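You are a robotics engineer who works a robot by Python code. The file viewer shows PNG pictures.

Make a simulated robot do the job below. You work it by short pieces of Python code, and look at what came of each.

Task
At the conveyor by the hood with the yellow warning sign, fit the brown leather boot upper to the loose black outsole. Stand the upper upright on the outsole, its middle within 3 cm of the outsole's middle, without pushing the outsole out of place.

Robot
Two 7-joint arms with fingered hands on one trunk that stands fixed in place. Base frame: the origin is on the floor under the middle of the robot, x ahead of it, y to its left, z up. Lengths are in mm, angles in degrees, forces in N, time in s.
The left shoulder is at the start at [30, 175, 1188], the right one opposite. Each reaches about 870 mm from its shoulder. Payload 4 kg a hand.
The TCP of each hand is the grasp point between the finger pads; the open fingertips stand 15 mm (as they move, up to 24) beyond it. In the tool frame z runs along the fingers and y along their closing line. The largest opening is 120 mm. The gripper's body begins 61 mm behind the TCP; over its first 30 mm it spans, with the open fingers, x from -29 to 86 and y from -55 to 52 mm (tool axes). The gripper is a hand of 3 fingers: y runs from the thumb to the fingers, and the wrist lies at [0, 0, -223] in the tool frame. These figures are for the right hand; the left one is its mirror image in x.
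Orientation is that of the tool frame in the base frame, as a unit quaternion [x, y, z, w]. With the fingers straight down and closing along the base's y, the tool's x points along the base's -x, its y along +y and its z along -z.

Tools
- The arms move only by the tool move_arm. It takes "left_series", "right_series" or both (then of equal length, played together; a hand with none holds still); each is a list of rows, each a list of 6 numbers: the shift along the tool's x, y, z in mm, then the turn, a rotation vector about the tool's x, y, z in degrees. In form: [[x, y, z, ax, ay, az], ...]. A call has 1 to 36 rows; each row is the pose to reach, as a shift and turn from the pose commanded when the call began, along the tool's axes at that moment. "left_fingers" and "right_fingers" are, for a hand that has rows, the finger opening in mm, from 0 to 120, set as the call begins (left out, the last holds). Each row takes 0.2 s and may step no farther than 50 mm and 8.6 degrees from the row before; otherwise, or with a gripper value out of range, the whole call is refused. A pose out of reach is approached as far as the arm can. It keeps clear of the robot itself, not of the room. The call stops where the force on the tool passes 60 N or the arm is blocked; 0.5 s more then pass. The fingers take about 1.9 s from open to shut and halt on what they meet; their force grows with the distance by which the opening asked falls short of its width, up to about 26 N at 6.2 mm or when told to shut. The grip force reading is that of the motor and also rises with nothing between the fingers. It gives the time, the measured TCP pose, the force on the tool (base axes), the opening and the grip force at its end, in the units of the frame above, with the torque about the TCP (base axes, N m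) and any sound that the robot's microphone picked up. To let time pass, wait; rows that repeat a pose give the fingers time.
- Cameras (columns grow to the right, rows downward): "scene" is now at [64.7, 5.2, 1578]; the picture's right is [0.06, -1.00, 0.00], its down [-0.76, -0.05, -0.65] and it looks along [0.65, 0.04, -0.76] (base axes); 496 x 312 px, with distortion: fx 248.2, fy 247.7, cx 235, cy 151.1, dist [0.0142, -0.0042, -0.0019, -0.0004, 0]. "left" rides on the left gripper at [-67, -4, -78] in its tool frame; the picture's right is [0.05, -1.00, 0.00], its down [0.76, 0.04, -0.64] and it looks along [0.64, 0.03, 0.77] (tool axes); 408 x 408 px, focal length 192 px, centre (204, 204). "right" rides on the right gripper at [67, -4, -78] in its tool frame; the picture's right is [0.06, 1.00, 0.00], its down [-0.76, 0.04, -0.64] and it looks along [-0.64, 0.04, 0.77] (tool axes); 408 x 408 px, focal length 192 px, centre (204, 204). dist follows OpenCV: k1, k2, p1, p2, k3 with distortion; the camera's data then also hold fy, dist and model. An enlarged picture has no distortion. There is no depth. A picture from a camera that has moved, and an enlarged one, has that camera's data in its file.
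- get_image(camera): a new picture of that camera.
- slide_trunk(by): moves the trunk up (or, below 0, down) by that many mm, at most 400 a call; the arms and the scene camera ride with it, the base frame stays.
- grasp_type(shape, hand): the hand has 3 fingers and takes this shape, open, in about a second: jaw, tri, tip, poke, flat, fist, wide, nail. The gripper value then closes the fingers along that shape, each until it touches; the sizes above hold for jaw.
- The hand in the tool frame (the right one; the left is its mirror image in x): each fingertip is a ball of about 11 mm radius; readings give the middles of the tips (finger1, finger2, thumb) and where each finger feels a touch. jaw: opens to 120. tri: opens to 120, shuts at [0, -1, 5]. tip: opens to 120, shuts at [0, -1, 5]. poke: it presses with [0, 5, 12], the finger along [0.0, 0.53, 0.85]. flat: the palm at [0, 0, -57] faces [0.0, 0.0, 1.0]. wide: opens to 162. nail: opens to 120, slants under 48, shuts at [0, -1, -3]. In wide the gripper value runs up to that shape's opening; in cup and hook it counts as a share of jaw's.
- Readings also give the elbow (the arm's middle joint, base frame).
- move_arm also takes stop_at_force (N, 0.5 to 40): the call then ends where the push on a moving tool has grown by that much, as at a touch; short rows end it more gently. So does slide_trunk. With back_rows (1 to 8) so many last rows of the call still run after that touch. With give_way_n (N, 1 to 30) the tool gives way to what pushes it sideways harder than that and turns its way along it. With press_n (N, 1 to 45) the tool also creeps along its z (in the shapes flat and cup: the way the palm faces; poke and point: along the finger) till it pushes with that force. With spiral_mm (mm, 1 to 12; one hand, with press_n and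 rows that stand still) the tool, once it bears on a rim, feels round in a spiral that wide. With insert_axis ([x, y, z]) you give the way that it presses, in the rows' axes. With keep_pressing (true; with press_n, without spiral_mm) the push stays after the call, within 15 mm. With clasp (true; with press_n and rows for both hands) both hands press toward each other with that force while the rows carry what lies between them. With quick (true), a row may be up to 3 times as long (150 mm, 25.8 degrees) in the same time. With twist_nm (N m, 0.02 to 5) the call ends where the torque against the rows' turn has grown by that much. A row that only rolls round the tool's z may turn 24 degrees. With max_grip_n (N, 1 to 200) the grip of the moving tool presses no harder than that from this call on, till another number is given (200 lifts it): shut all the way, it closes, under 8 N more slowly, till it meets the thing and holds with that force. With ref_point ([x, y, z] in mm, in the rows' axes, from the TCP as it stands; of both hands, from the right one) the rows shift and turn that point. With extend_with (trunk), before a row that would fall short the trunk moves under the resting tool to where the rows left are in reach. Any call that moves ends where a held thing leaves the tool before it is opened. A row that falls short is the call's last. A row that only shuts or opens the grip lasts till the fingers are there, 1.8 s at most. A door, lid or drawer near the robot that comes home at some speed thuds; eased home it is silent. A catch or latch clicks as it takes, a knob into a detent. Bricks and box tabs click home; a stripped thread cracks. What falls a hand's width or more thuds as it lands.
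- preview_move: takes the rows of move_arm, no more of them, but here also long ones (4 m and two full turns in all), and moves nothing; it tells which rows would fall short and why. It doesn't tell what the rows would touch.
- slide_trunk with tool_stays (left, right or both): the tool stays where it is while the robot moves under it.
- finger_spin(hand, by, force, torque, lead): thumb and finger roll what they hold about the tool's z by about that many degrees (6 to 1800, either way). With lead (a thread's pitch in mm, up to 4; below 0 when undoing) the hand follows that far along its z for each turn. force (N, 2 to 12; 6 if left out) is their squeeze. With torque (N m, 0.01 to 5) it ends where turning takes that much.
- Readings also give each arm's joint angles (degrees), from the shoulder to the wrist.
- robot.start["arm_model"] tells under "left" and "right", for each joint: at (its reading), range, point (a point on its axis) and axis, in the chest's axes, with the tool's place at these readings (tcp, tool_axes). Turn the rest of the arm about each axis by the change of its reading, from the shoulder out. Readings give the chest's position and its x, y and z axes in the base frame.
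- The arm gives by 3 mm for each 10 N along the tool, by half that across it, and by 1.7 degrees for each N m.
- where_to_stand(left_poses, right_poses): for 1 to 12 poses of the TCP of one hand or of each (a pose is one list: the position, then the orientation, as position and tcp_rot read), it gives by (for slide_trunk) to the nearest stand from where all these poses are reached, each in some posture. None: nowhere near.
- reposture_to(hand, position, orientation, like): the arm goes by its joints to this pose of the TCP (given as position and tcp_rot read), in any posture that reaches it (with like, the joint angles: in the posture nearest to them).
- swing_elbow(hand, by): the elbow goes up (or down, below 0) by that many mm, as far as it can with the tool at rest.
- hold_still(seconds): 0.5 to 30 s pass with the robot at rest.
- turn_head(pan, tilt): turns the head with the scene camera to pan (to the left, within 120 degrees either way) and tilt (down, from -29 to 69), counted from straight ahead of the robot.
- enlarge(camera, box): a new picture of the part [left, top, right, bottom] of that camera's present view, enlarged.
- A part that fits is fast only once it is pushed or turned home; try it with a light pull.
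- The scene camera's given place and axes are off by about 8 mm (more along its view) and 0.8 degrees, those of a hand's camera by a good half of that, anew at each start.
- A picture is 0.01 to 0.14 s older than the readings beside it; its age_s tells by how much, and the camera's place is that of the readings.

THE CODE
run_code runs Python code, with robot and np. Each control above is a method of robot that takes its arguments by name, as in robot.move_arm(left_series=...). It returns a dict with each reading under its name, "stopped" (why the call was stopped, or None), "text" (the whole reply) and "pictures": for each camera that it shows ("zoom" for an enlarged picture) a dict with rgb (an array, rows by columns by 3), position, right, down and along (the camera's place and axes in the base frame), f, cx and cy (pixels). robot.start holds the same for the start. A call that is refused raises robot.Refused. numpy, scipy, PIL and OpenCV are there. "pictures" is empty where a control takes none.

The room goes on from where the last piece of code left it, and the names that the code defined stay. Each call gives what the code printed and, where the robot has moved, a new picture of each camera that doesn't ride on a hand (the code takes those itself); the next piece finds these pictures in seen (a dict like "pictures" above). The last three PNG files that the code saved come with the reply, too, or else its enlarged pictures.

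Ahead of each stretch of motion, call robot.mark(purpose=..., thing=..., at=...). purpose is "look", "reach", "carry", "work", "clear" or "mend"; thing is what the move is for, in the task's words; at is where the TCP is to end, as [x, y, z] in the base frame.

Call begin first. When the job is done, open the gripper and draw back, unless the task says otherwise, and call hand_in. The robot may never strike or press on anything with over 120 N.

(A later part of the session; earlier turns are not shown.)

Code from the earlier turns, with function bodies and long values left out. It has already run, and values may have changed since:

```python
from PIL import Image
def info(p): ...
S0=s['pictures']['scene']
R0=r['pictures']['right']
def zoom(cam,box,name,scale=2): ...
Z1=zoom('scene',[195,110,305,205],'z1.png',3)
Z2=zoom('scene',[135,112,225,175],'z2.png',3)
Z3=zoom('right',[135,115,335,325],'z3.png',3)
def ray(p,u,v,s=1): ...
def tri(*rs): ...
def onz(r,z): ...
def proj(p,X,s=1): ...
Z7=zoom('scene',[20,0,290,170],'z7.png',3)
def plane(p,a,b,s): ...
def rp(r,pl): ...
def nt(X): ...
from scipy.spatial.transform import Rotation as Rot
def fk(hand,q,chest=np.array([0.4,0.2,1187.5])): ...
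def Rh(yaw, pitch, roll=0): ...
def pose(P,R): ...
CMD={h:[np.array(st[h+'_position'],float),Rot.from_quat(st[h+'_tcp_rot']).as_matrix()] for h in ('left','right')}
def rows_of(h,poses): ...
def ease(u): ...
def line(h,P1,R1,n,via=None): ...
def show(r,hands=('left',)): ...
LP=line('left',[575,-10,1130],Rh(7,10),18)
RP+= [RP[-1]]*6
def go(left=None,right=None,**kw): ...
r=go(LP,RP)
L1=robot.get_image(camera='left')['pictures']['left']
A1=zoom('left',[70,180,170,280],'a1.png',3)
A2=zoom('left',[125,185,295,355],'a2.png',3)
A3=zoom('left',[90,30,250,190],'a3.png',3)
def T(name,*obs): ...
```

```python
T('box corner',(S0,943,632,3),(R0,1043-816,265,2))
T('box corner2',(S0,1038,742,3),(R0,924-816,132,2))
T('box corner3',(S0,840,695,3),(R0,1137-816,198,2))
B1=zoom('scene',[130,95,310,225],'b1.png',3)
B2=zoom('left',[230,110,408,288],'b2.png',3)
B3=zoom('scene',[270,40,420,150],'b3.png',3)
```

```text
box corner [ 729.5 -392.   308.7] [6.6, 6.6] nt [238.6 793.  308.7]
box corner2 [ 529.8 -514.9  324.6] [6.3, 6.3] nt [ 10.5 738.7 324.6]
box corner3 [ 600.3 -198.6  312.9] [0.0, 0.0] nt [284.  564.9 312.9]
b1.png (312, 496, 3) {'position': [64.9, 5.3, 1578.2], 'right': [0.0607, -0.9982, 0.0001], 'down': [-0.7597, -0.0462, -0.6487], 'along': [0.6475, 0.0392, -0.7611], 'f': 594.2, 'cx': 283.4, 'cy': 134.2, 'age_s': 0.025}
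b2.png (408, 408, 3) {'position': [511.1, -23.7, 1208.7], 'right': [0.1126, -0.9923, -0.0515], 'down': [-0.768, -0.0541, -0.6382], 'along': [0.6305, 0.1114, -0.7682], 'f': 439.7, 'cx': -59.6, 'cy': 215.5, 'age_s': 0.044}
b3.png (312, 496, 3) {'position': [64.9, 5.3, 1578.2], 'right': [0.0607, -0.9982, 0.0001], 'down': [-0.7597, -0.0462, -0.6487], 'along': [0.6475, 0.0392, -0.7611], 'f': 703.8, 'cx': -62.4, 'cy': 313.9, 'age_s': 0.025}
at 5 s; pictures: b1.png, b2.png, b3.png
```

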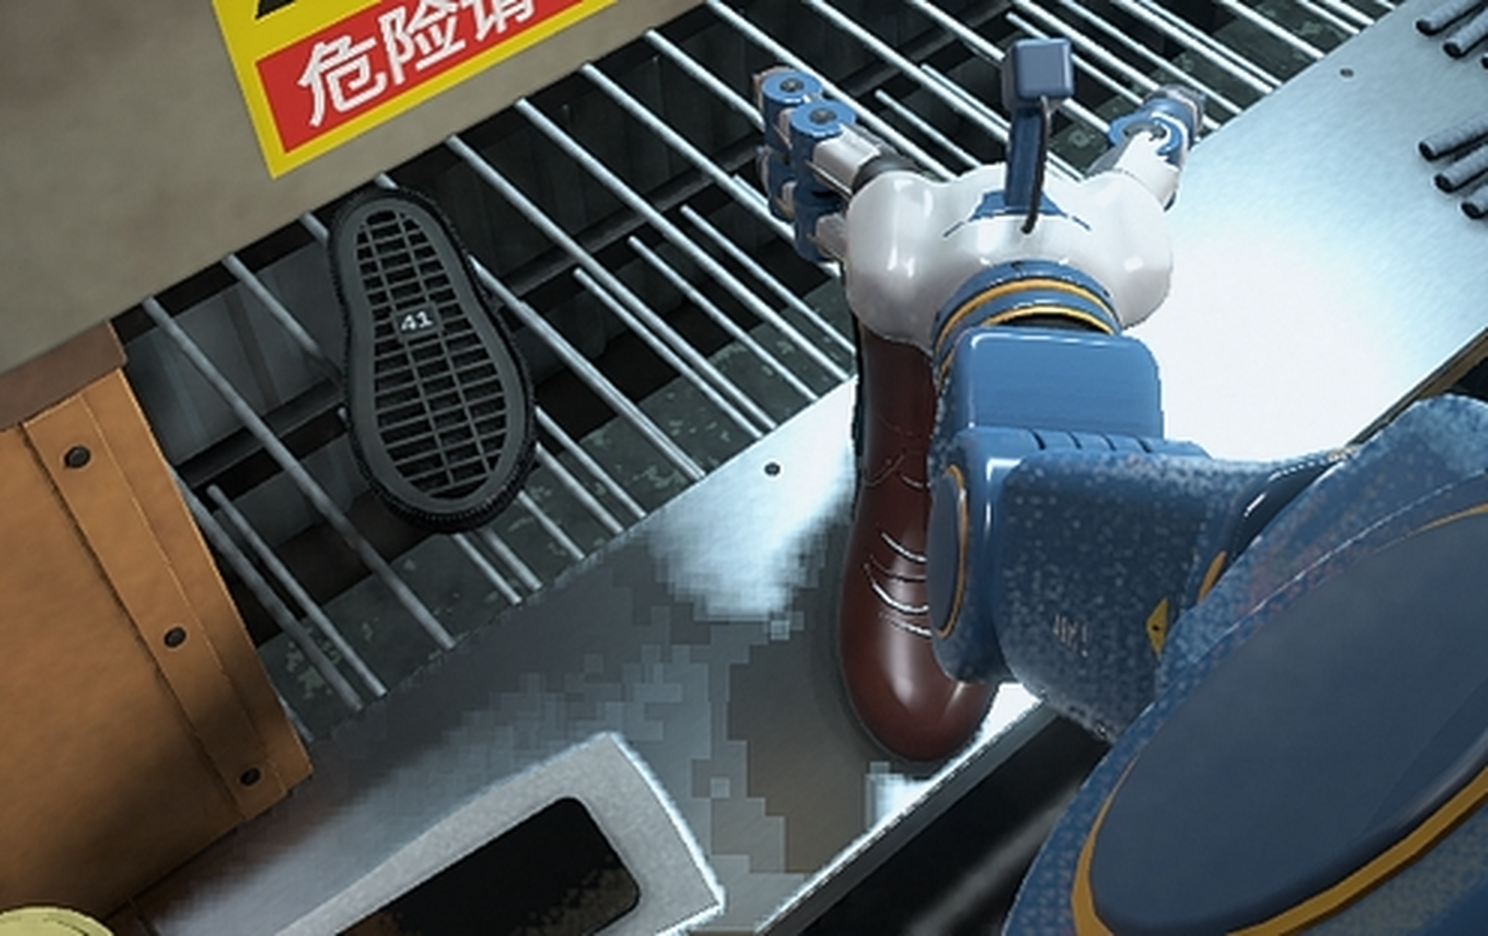

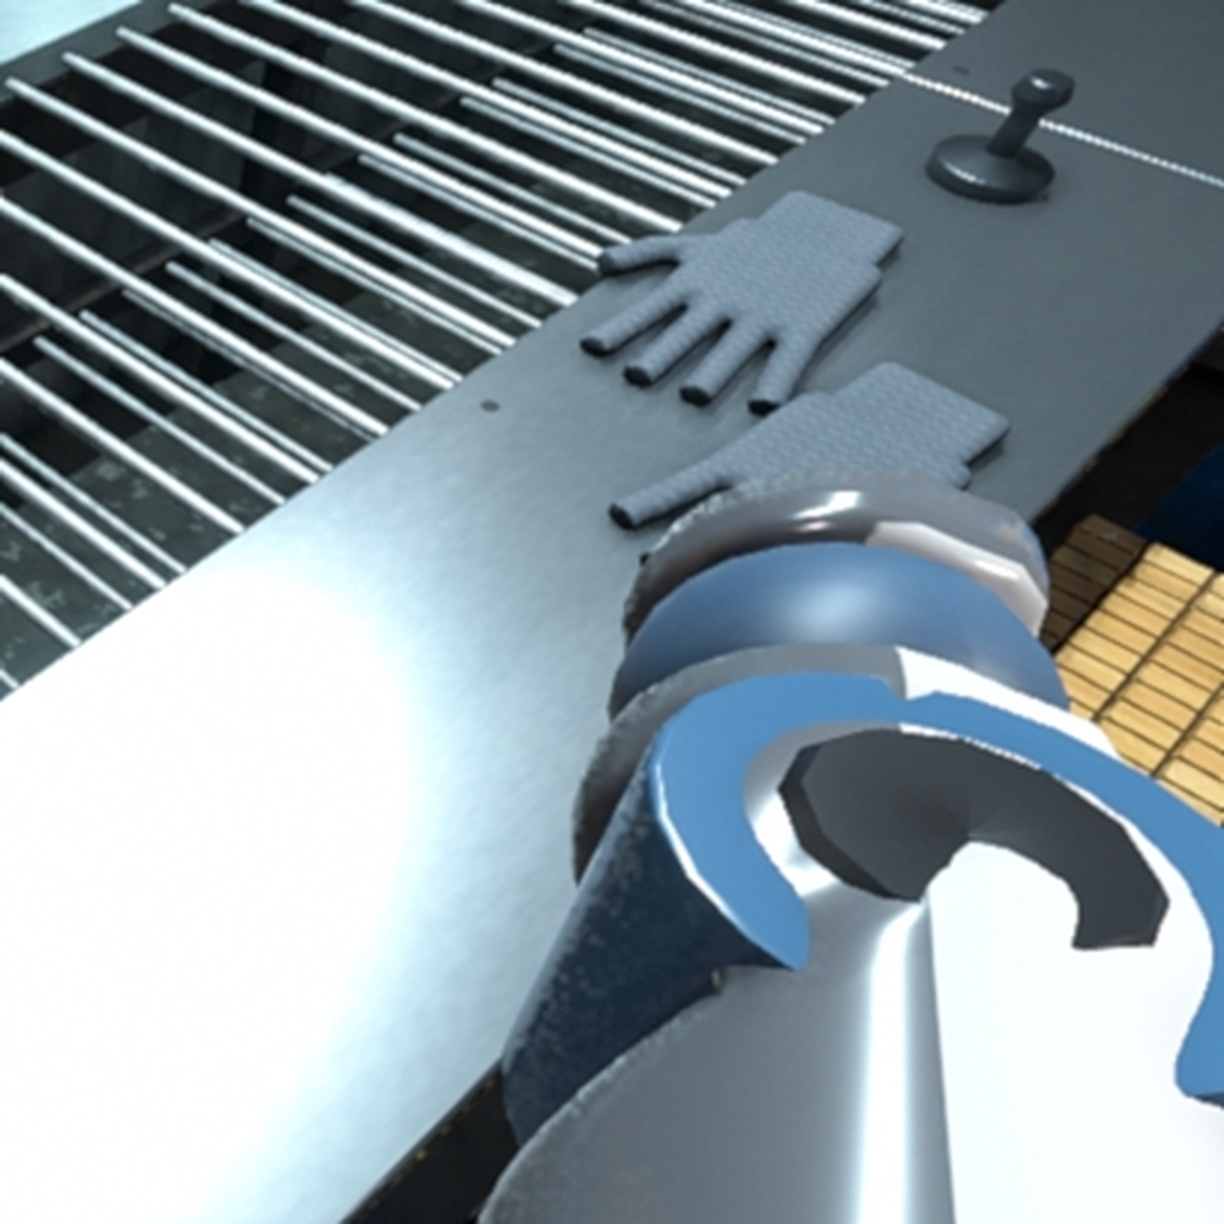

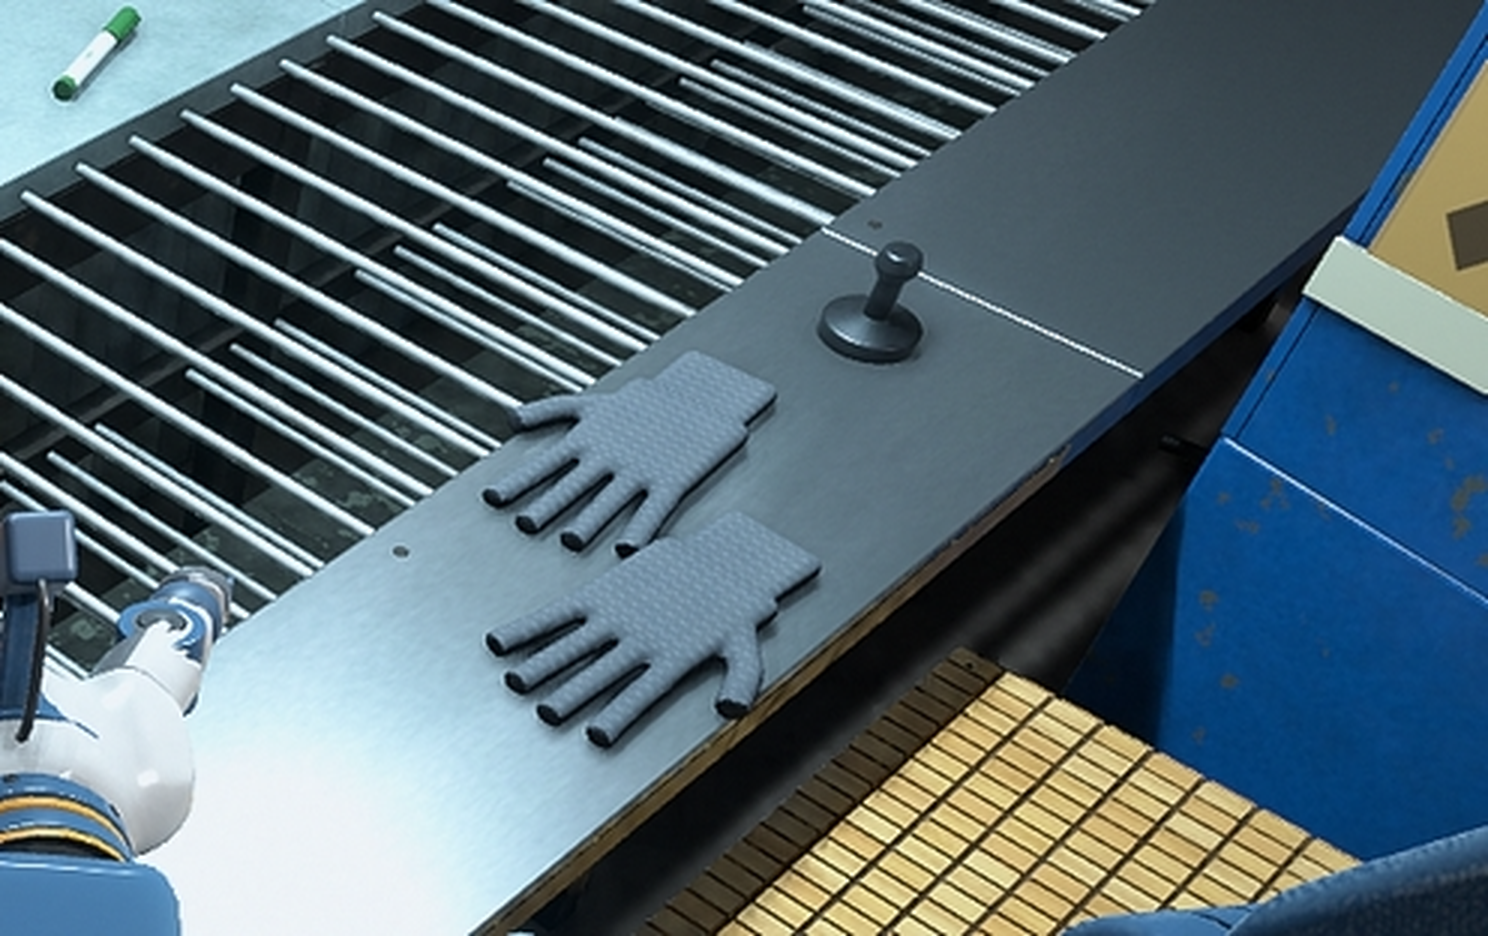

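```python
import warnings;warnings.filterwarnings('ignore')
robot.mark(purpose="reach",thing="brown leather boot upper",at=[575,-10,880])
r=robot.slide_trunk(by=-250);show(r,('left','right'))
for h in CMD: CMD[h][0]=CMD[h][0]+np.array([0,0,-250.])
L2=robot.get_image(camera='left')['pictures']['left'];print(info(L2))
Image.fromarray(L2['rgb']).resize((1224,1224),Image.LANCZOS).save('l2.png')
S2=robot.get_image(camera='scene')['pictures']['scene'];print(info(S2))
Image.fromarray(S2['rgb']).resize((1488,936),Image.LANCZOS).save('s2.png')
```

```text
stopped None clock 8.3 chest [0.7, 0.2, 939.9]
left [574.1, -12.6, 879.8] ypr [ 7.  10.2 -0. ] F [0.3, 0.2, -0.6] T [0.01, -0.03, 0.01] open 120.0 grip 0.1
  q [-74.4, 68.0, -54.4, 118.3, 44.3, -40.1, 99.4] elbow [141.1, -67.6, 1140.0] tips [[-14.6, 71.3, 5.4], [14.9, 71.7, 5.6], [0.2, -72.1, 2.8]]
right [367.6, -291.0, 726.1] ypr [-0.1 90.   0. ] F [-0.4, -0.1, -0.1] T [0.0, 0.03, -0.01] open 120.3 grip 0.0
  q [5.5, 23.6, -13.6, 125.7, -29.9, 28.3, -81.7] elbow [195.7, -297.0, 1205.8] tips [[15.1, 70.6, 4.5], [-15.6, 69.9, 5.6], [-0.1, -72.1, 4.0]]
{'position': [511.0, -23.4, 960.3], 'right': [0.1098, -0.9926, -0.0518], 'down': [-0.7675, -0.0515, -0.6389], 'along': [0.6315, 0.1099, -0.7675], 'f': 191.8, 'cx': 204.0, 'cy': 204.0, 'age_s': 0.028}
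{'position': [64.4, 5.0, 1329.7], 'right': [0.0605, -0.9982, -0.0001], 'down': [-0.7595, -0.046, -0.6489], 'along': [0.6477, 0.0393, -0.7609], 'f': 248.2, 'cx': 235.0, 'cy': 151.1, 'fy': 247.7, 'dist': [0.0142, -0.0042, -0.0019, -0.0004, 0.0], 'model': 'radial', 'age_s': 0.042}
at 8 s; pictures: scene, l2.png, s2.png
```

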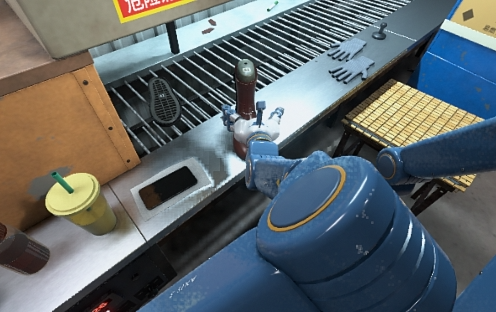

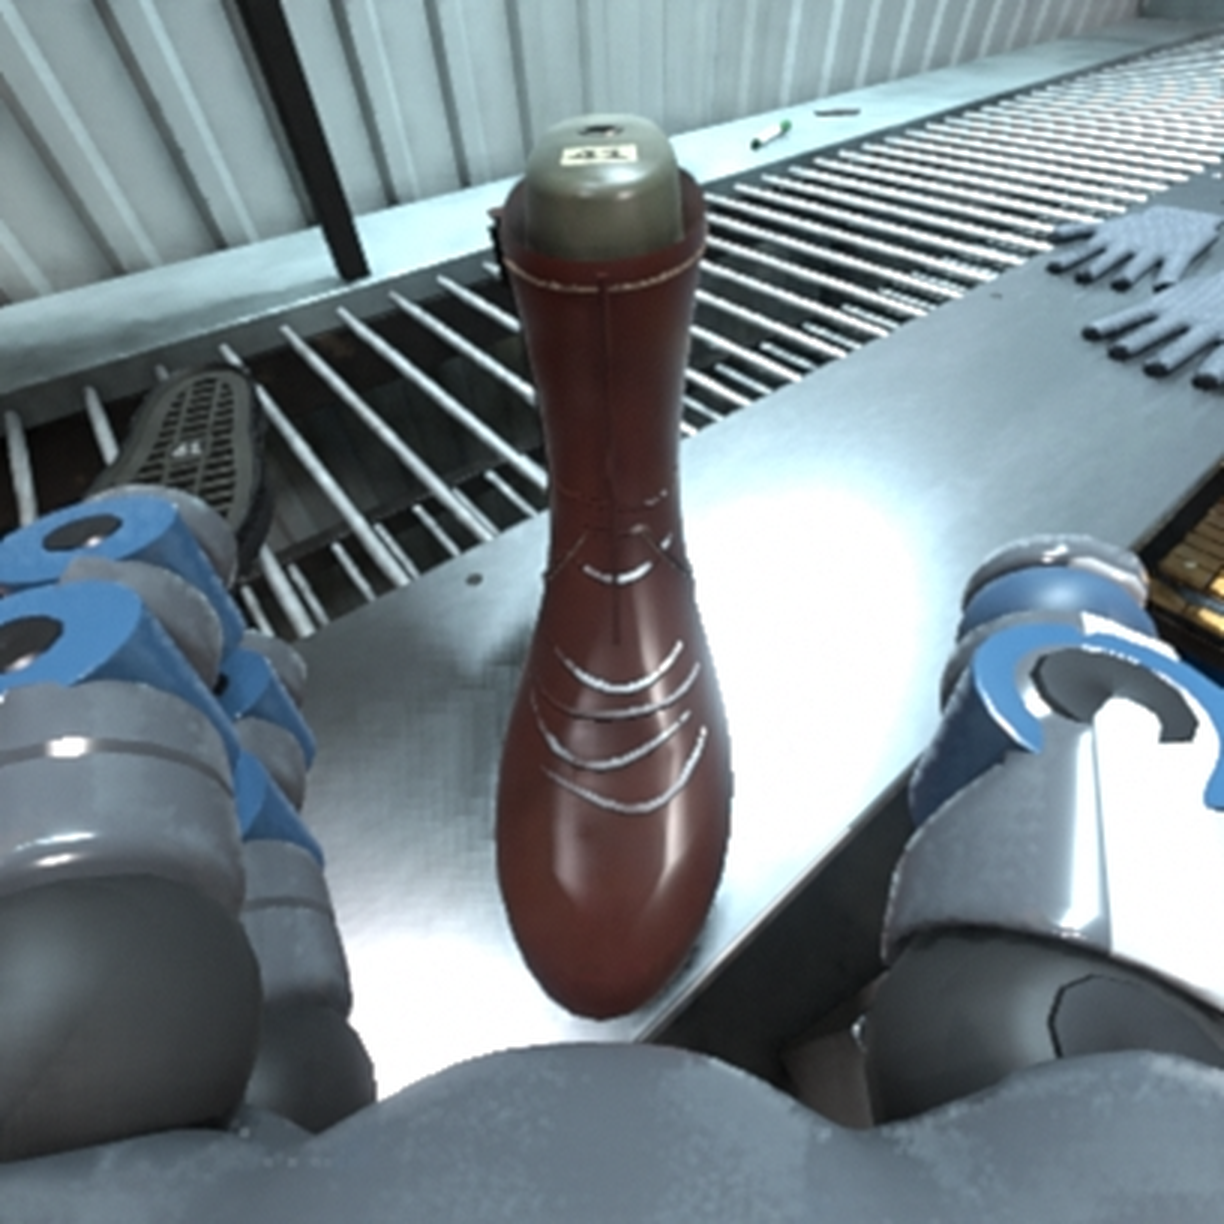

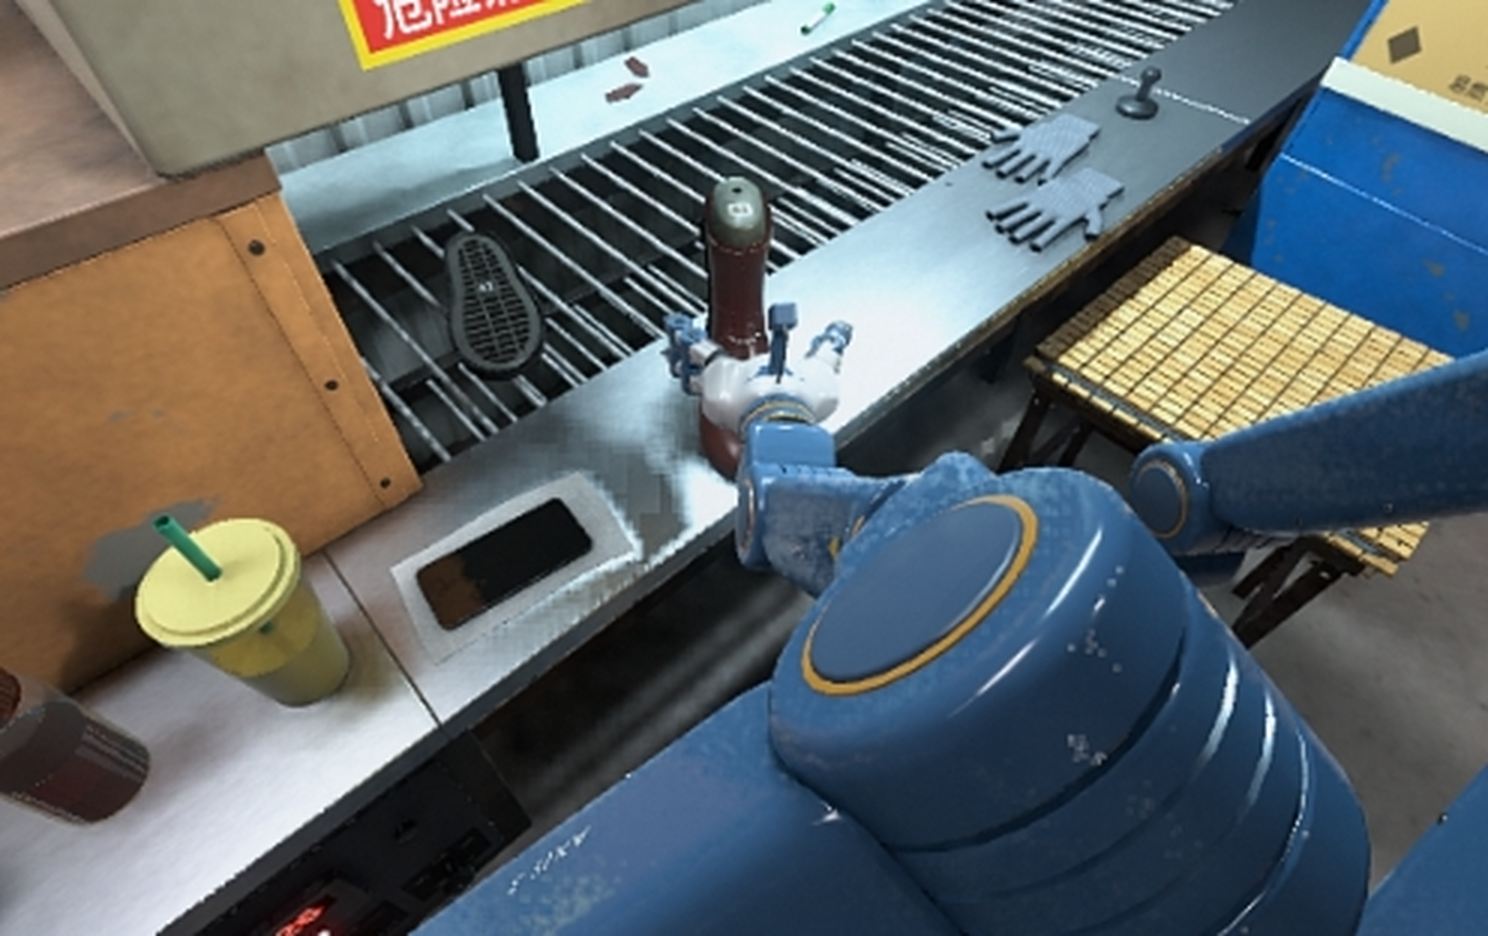

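```python
C1=zoom('left',[20,105,120,205],'c1.png',3)
C2=zoom('left',[120,30,290,200],'c2.png',3)
C3=zoom('scene',[120,68,215,128],'c3.png',3)
```

```text
c1.png (408, 408, 3) {'position': [511.0, -23.4, 960.3], 'right': [0.1098, -0.9926, -0.0518], 'down': [-0.7675, -0.0515, -0.6389], 'along': [0.6315, 0.1099, -0.7675], 'f': 782.7, 'cx': 750.7, 'cy': 403.9, 'age_s': 0.028}
c2.png (408, 408, 3) {'position': [511.0, -23.4, 960.3], 'right': [0.1098, -0.9926, -0.0518], 'down': [-0.7675, -0.0515, -0.6389], 'along': [0.6315, 0.1099, -0.7675], 'f': 460.4, 'cx': 201.6, 'cy': 417.6, 'age_s': 0.028}
c3.png (312, 496, 3) {'position': [64.4, 5.0, 1329.7], 'right': [0.0605, -0.9982, -0.0001], 'down': [-0.7595, -0.046, -0.6489], 'along': [0.6477, 0.0393, -0.7609], 'f': 1288.8, 'cx': 597.1, 'cy': 430.6, 'age_s': 0.042}
at 8 s; pictures: c1.png, c2.png, c3.png
```

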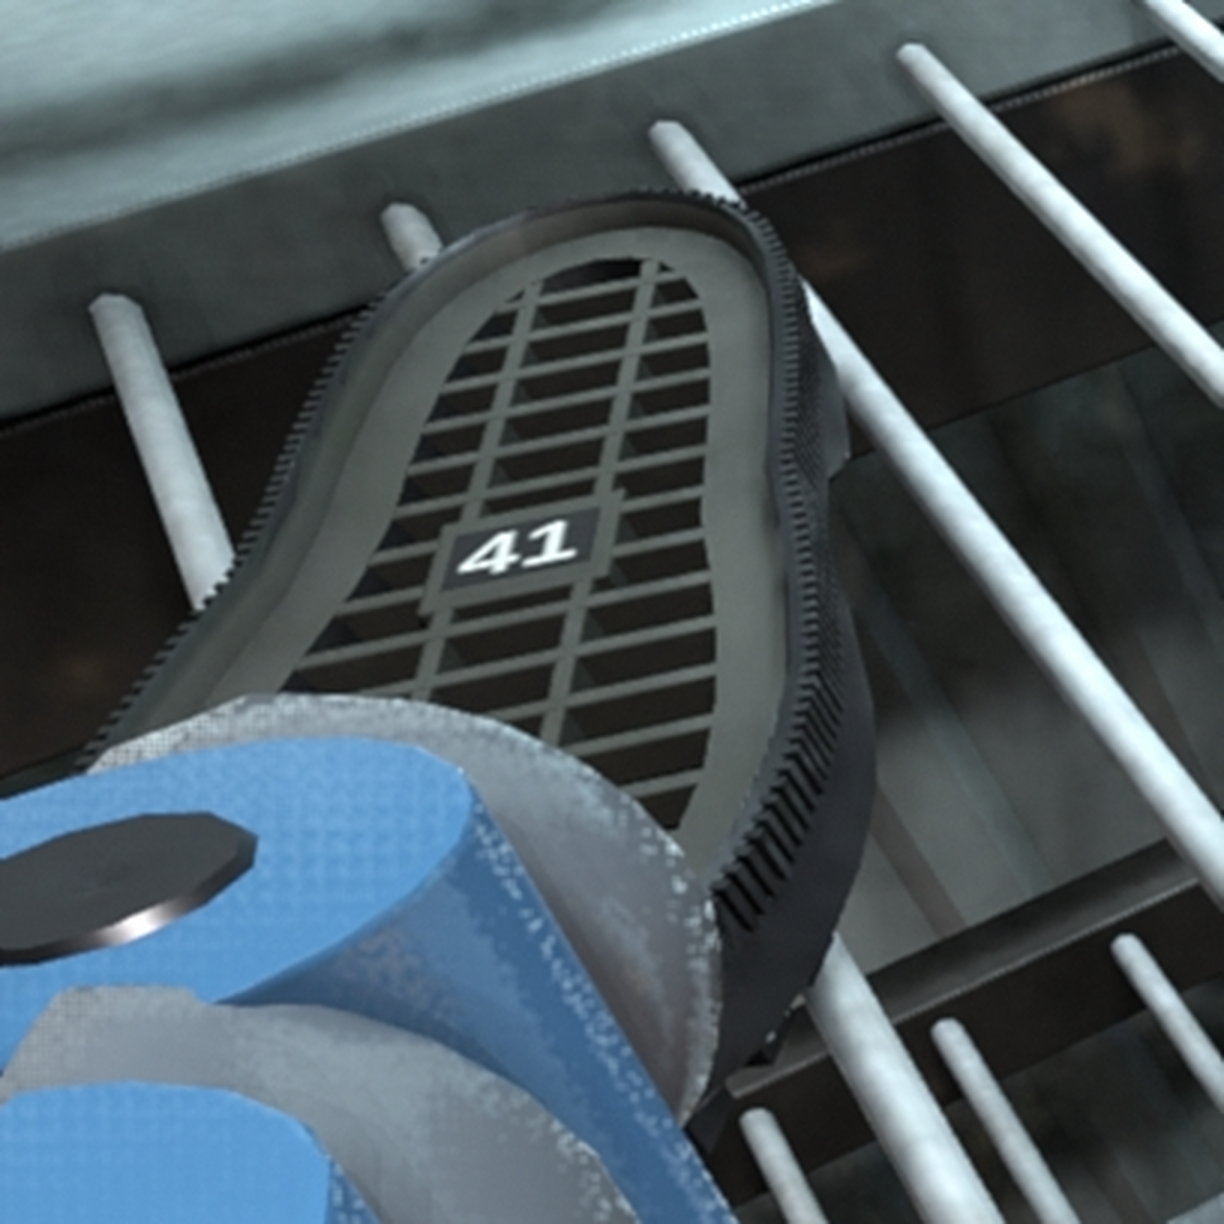

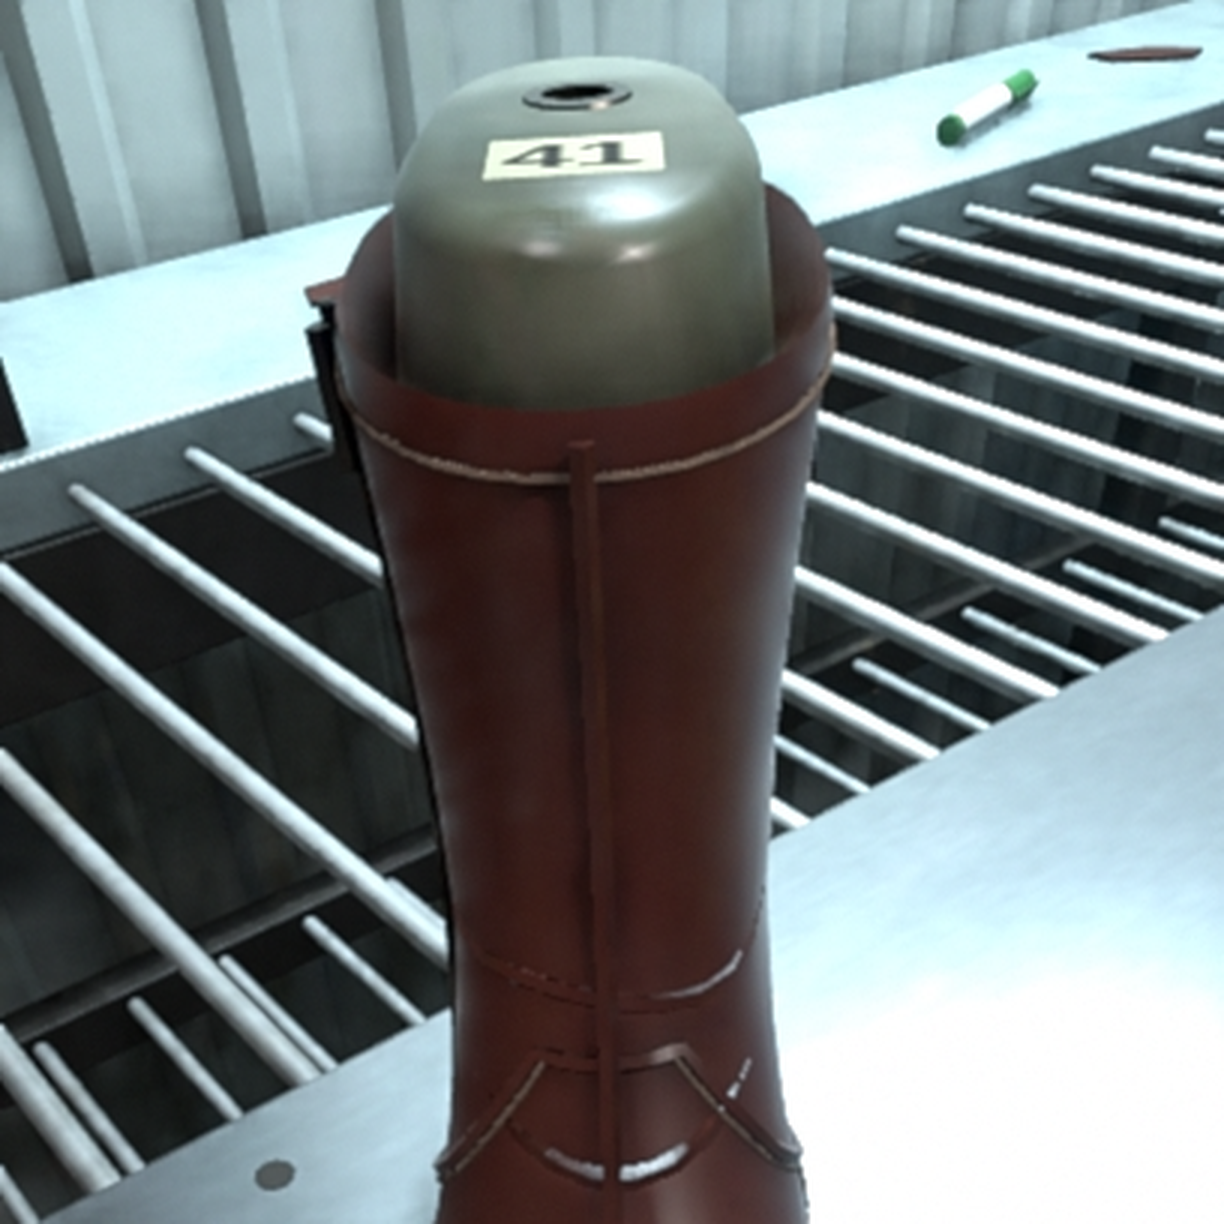

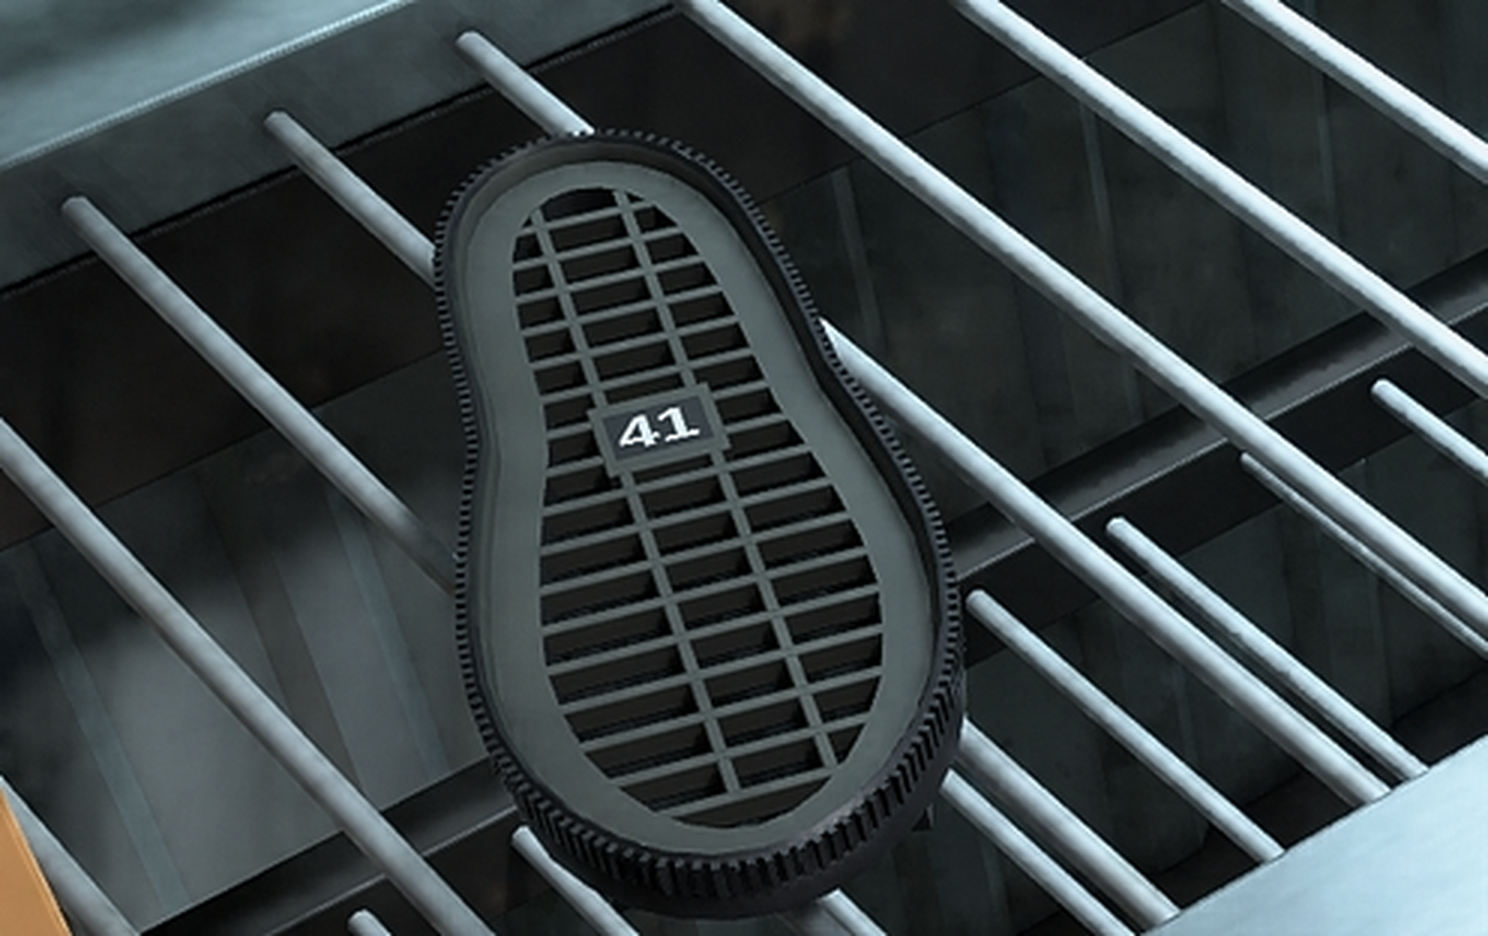

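```python
C4=zoom('scene',[190,50,310,126],'c4.png',3)
C5=zoom('scene',[40,0,240,170],'c5.png',3)
C6=zoom('left',[120,180,290,350],'c6.png',3)
```

```text
c4.png (312, 496, 3) {'position': [64.4, 5.0, 1329.7], 'right': [0.0605, -0.9982, -0.0001], 'down': [-0.7595, -0.046, -0.6489], 'along': [0.6477, 0.0393, -0.7609], 'f': 1021.0, 'cx': 186.3, 'cy': 414.7, 'age_s': 0.042}
c5.png (312, 496, 3) {'position': [64.4, 5.0, 1329.7], 'right': [0.0605, -0.9982, -0.0001], 'down': [-0.7595, -0.046, -0.6489], 'along': [0.6477, 0.0393, -0.7609], 'f': 456.7, 'cx': 421.3, 'cy': 276.4, 'age_s': 0.042}
c6.png (408, 408, 3) {'position': [511.0, -23.4, 960.3], 'right': [0.1098, -0.9926, -0.0518], 'down': [-0.7675, -0.0515, -0.6389], 'along': [0.6315, 0.1099, -0.7675], 'f': 460.4, 'cx': 201.6, 'cy': 57.6, 'age_s': 0.028}
at 8 s; pictures: c4.png, c5.png, c6.png
```

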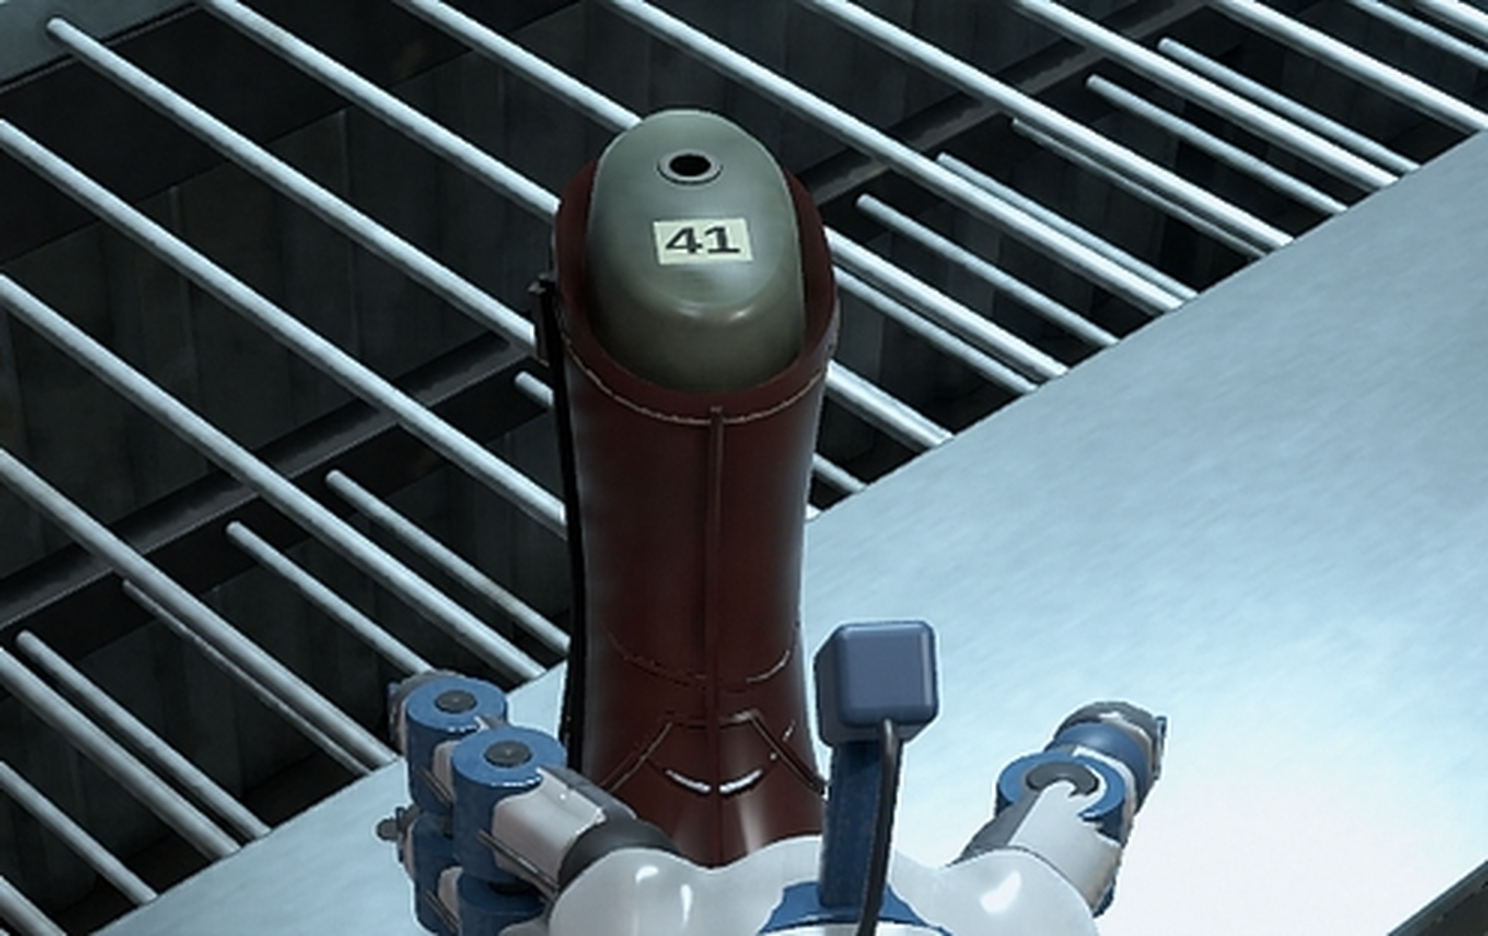

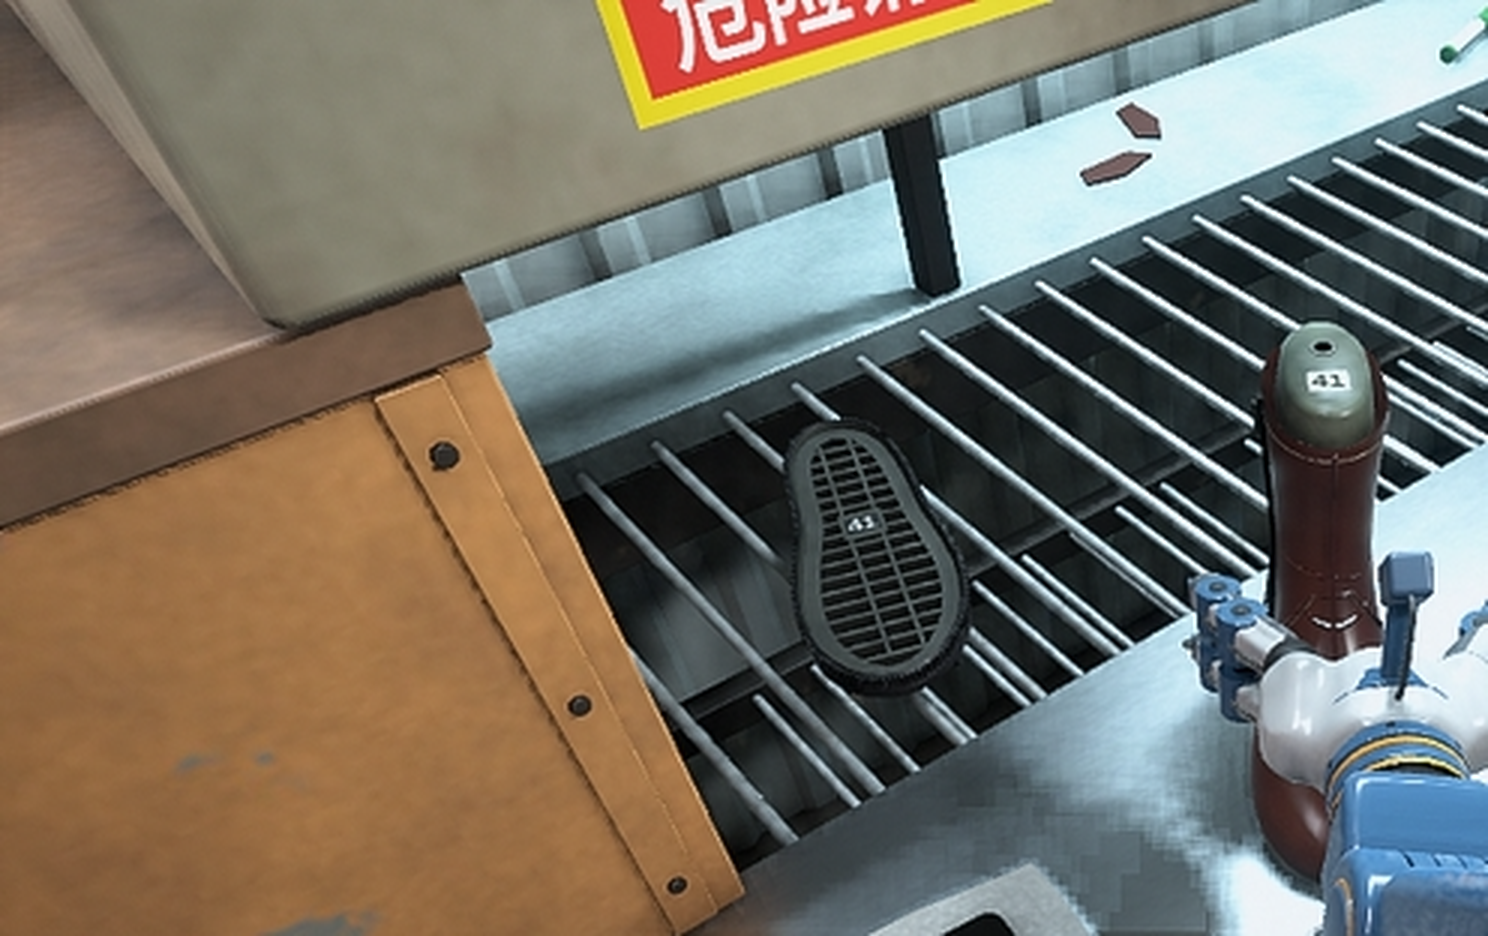

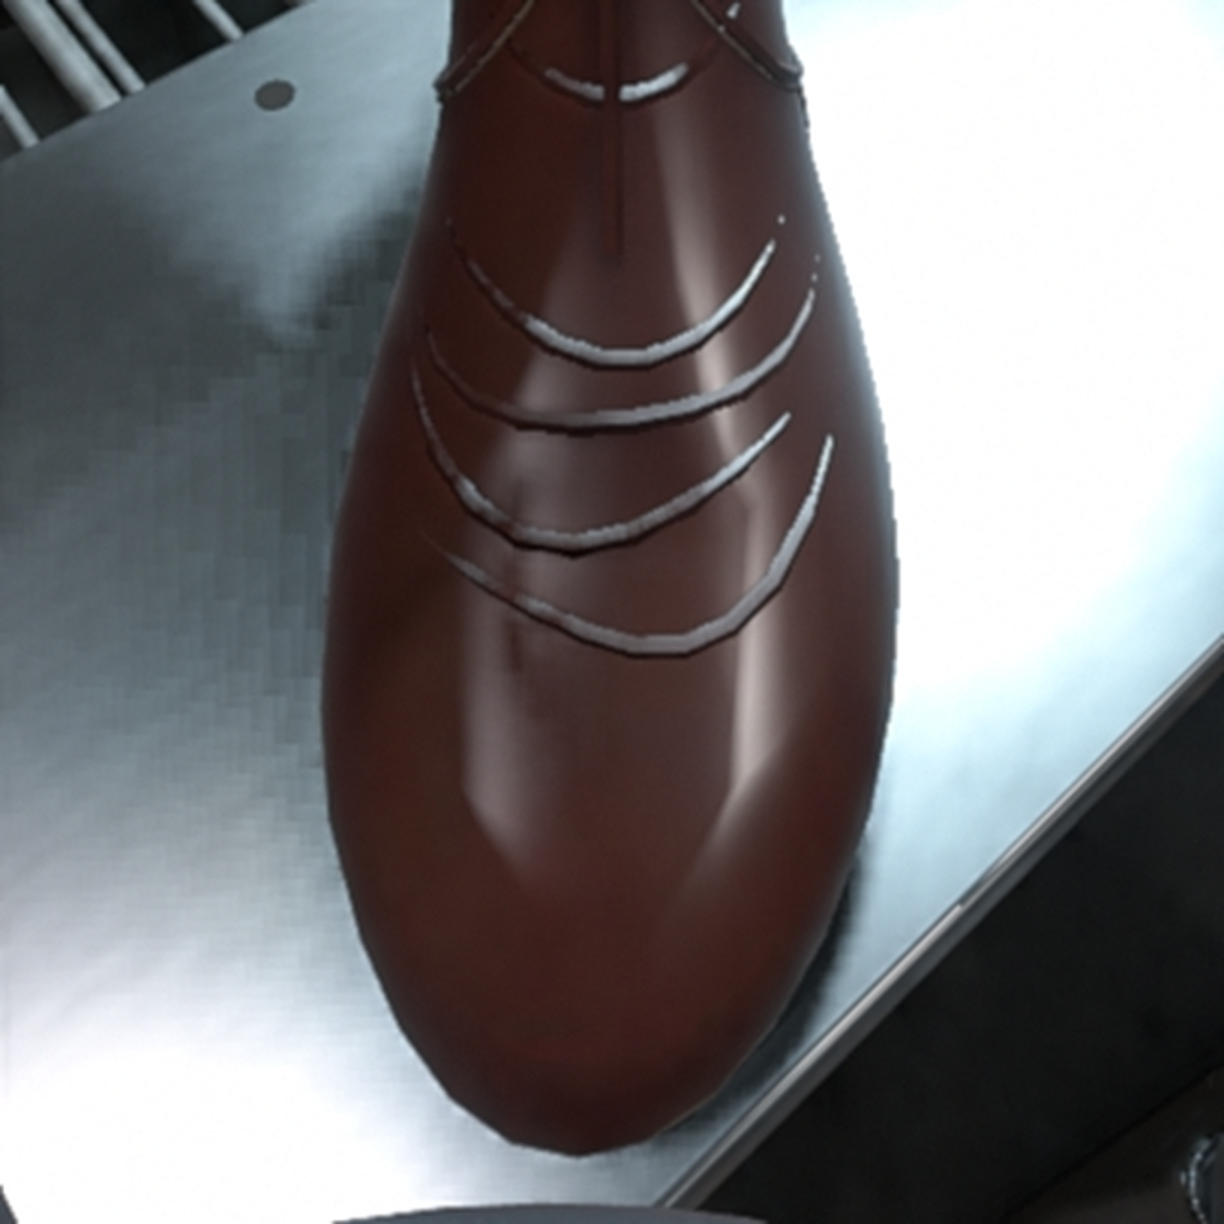

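```python
C7=zoom('scene',[260,0,420,100],'c7.png',3)
C8=zoom('left',[240,10,408,178],'c8.png',3)
C9=zoom('scene',[30,140,230,265],'c9.png',3)
```

```text
c7.png (312, 496, 3) {'position': [64.4, 5.0, 1329.7], 'right': [0.0605, -0.9982, -0.0001], 'down': [-0.7595, -0.046, -0.6489], 'along': [0.6477, 0.0393, -0.7609], 'f': 774.6, 'cx': -77.7, 'cy': 469.0, 'age_s': 0.042}
c8.png (408, 408, 3) {'position': [511.0, -23.4, 960.3], 'right': [0.1098, -0.9926, -0.0518], 'down': [-0.7675, -0.0515, -0.6389], 'along': [0.6315, 0.1099, -0.7675], 'f': 465.9, 'cx': -87.4, 'cy': 471.1, 'age_s': 0.028}
c9.png (312, 496, 3) {'position': [64.4, 5.0, 1329.7], 'right': [0.0605, -0.9982, -0.0001], 'down': [-0.7595, -0.046, -0.6489], 'along': [0.6477, 0.0393, -0.7609], 'f': 617.3, 'cx': 506.9, 'cy': 27.6, 'age_s': 0.042}
at 8 s; pictures: c7.png, c8.png, c9.png
```

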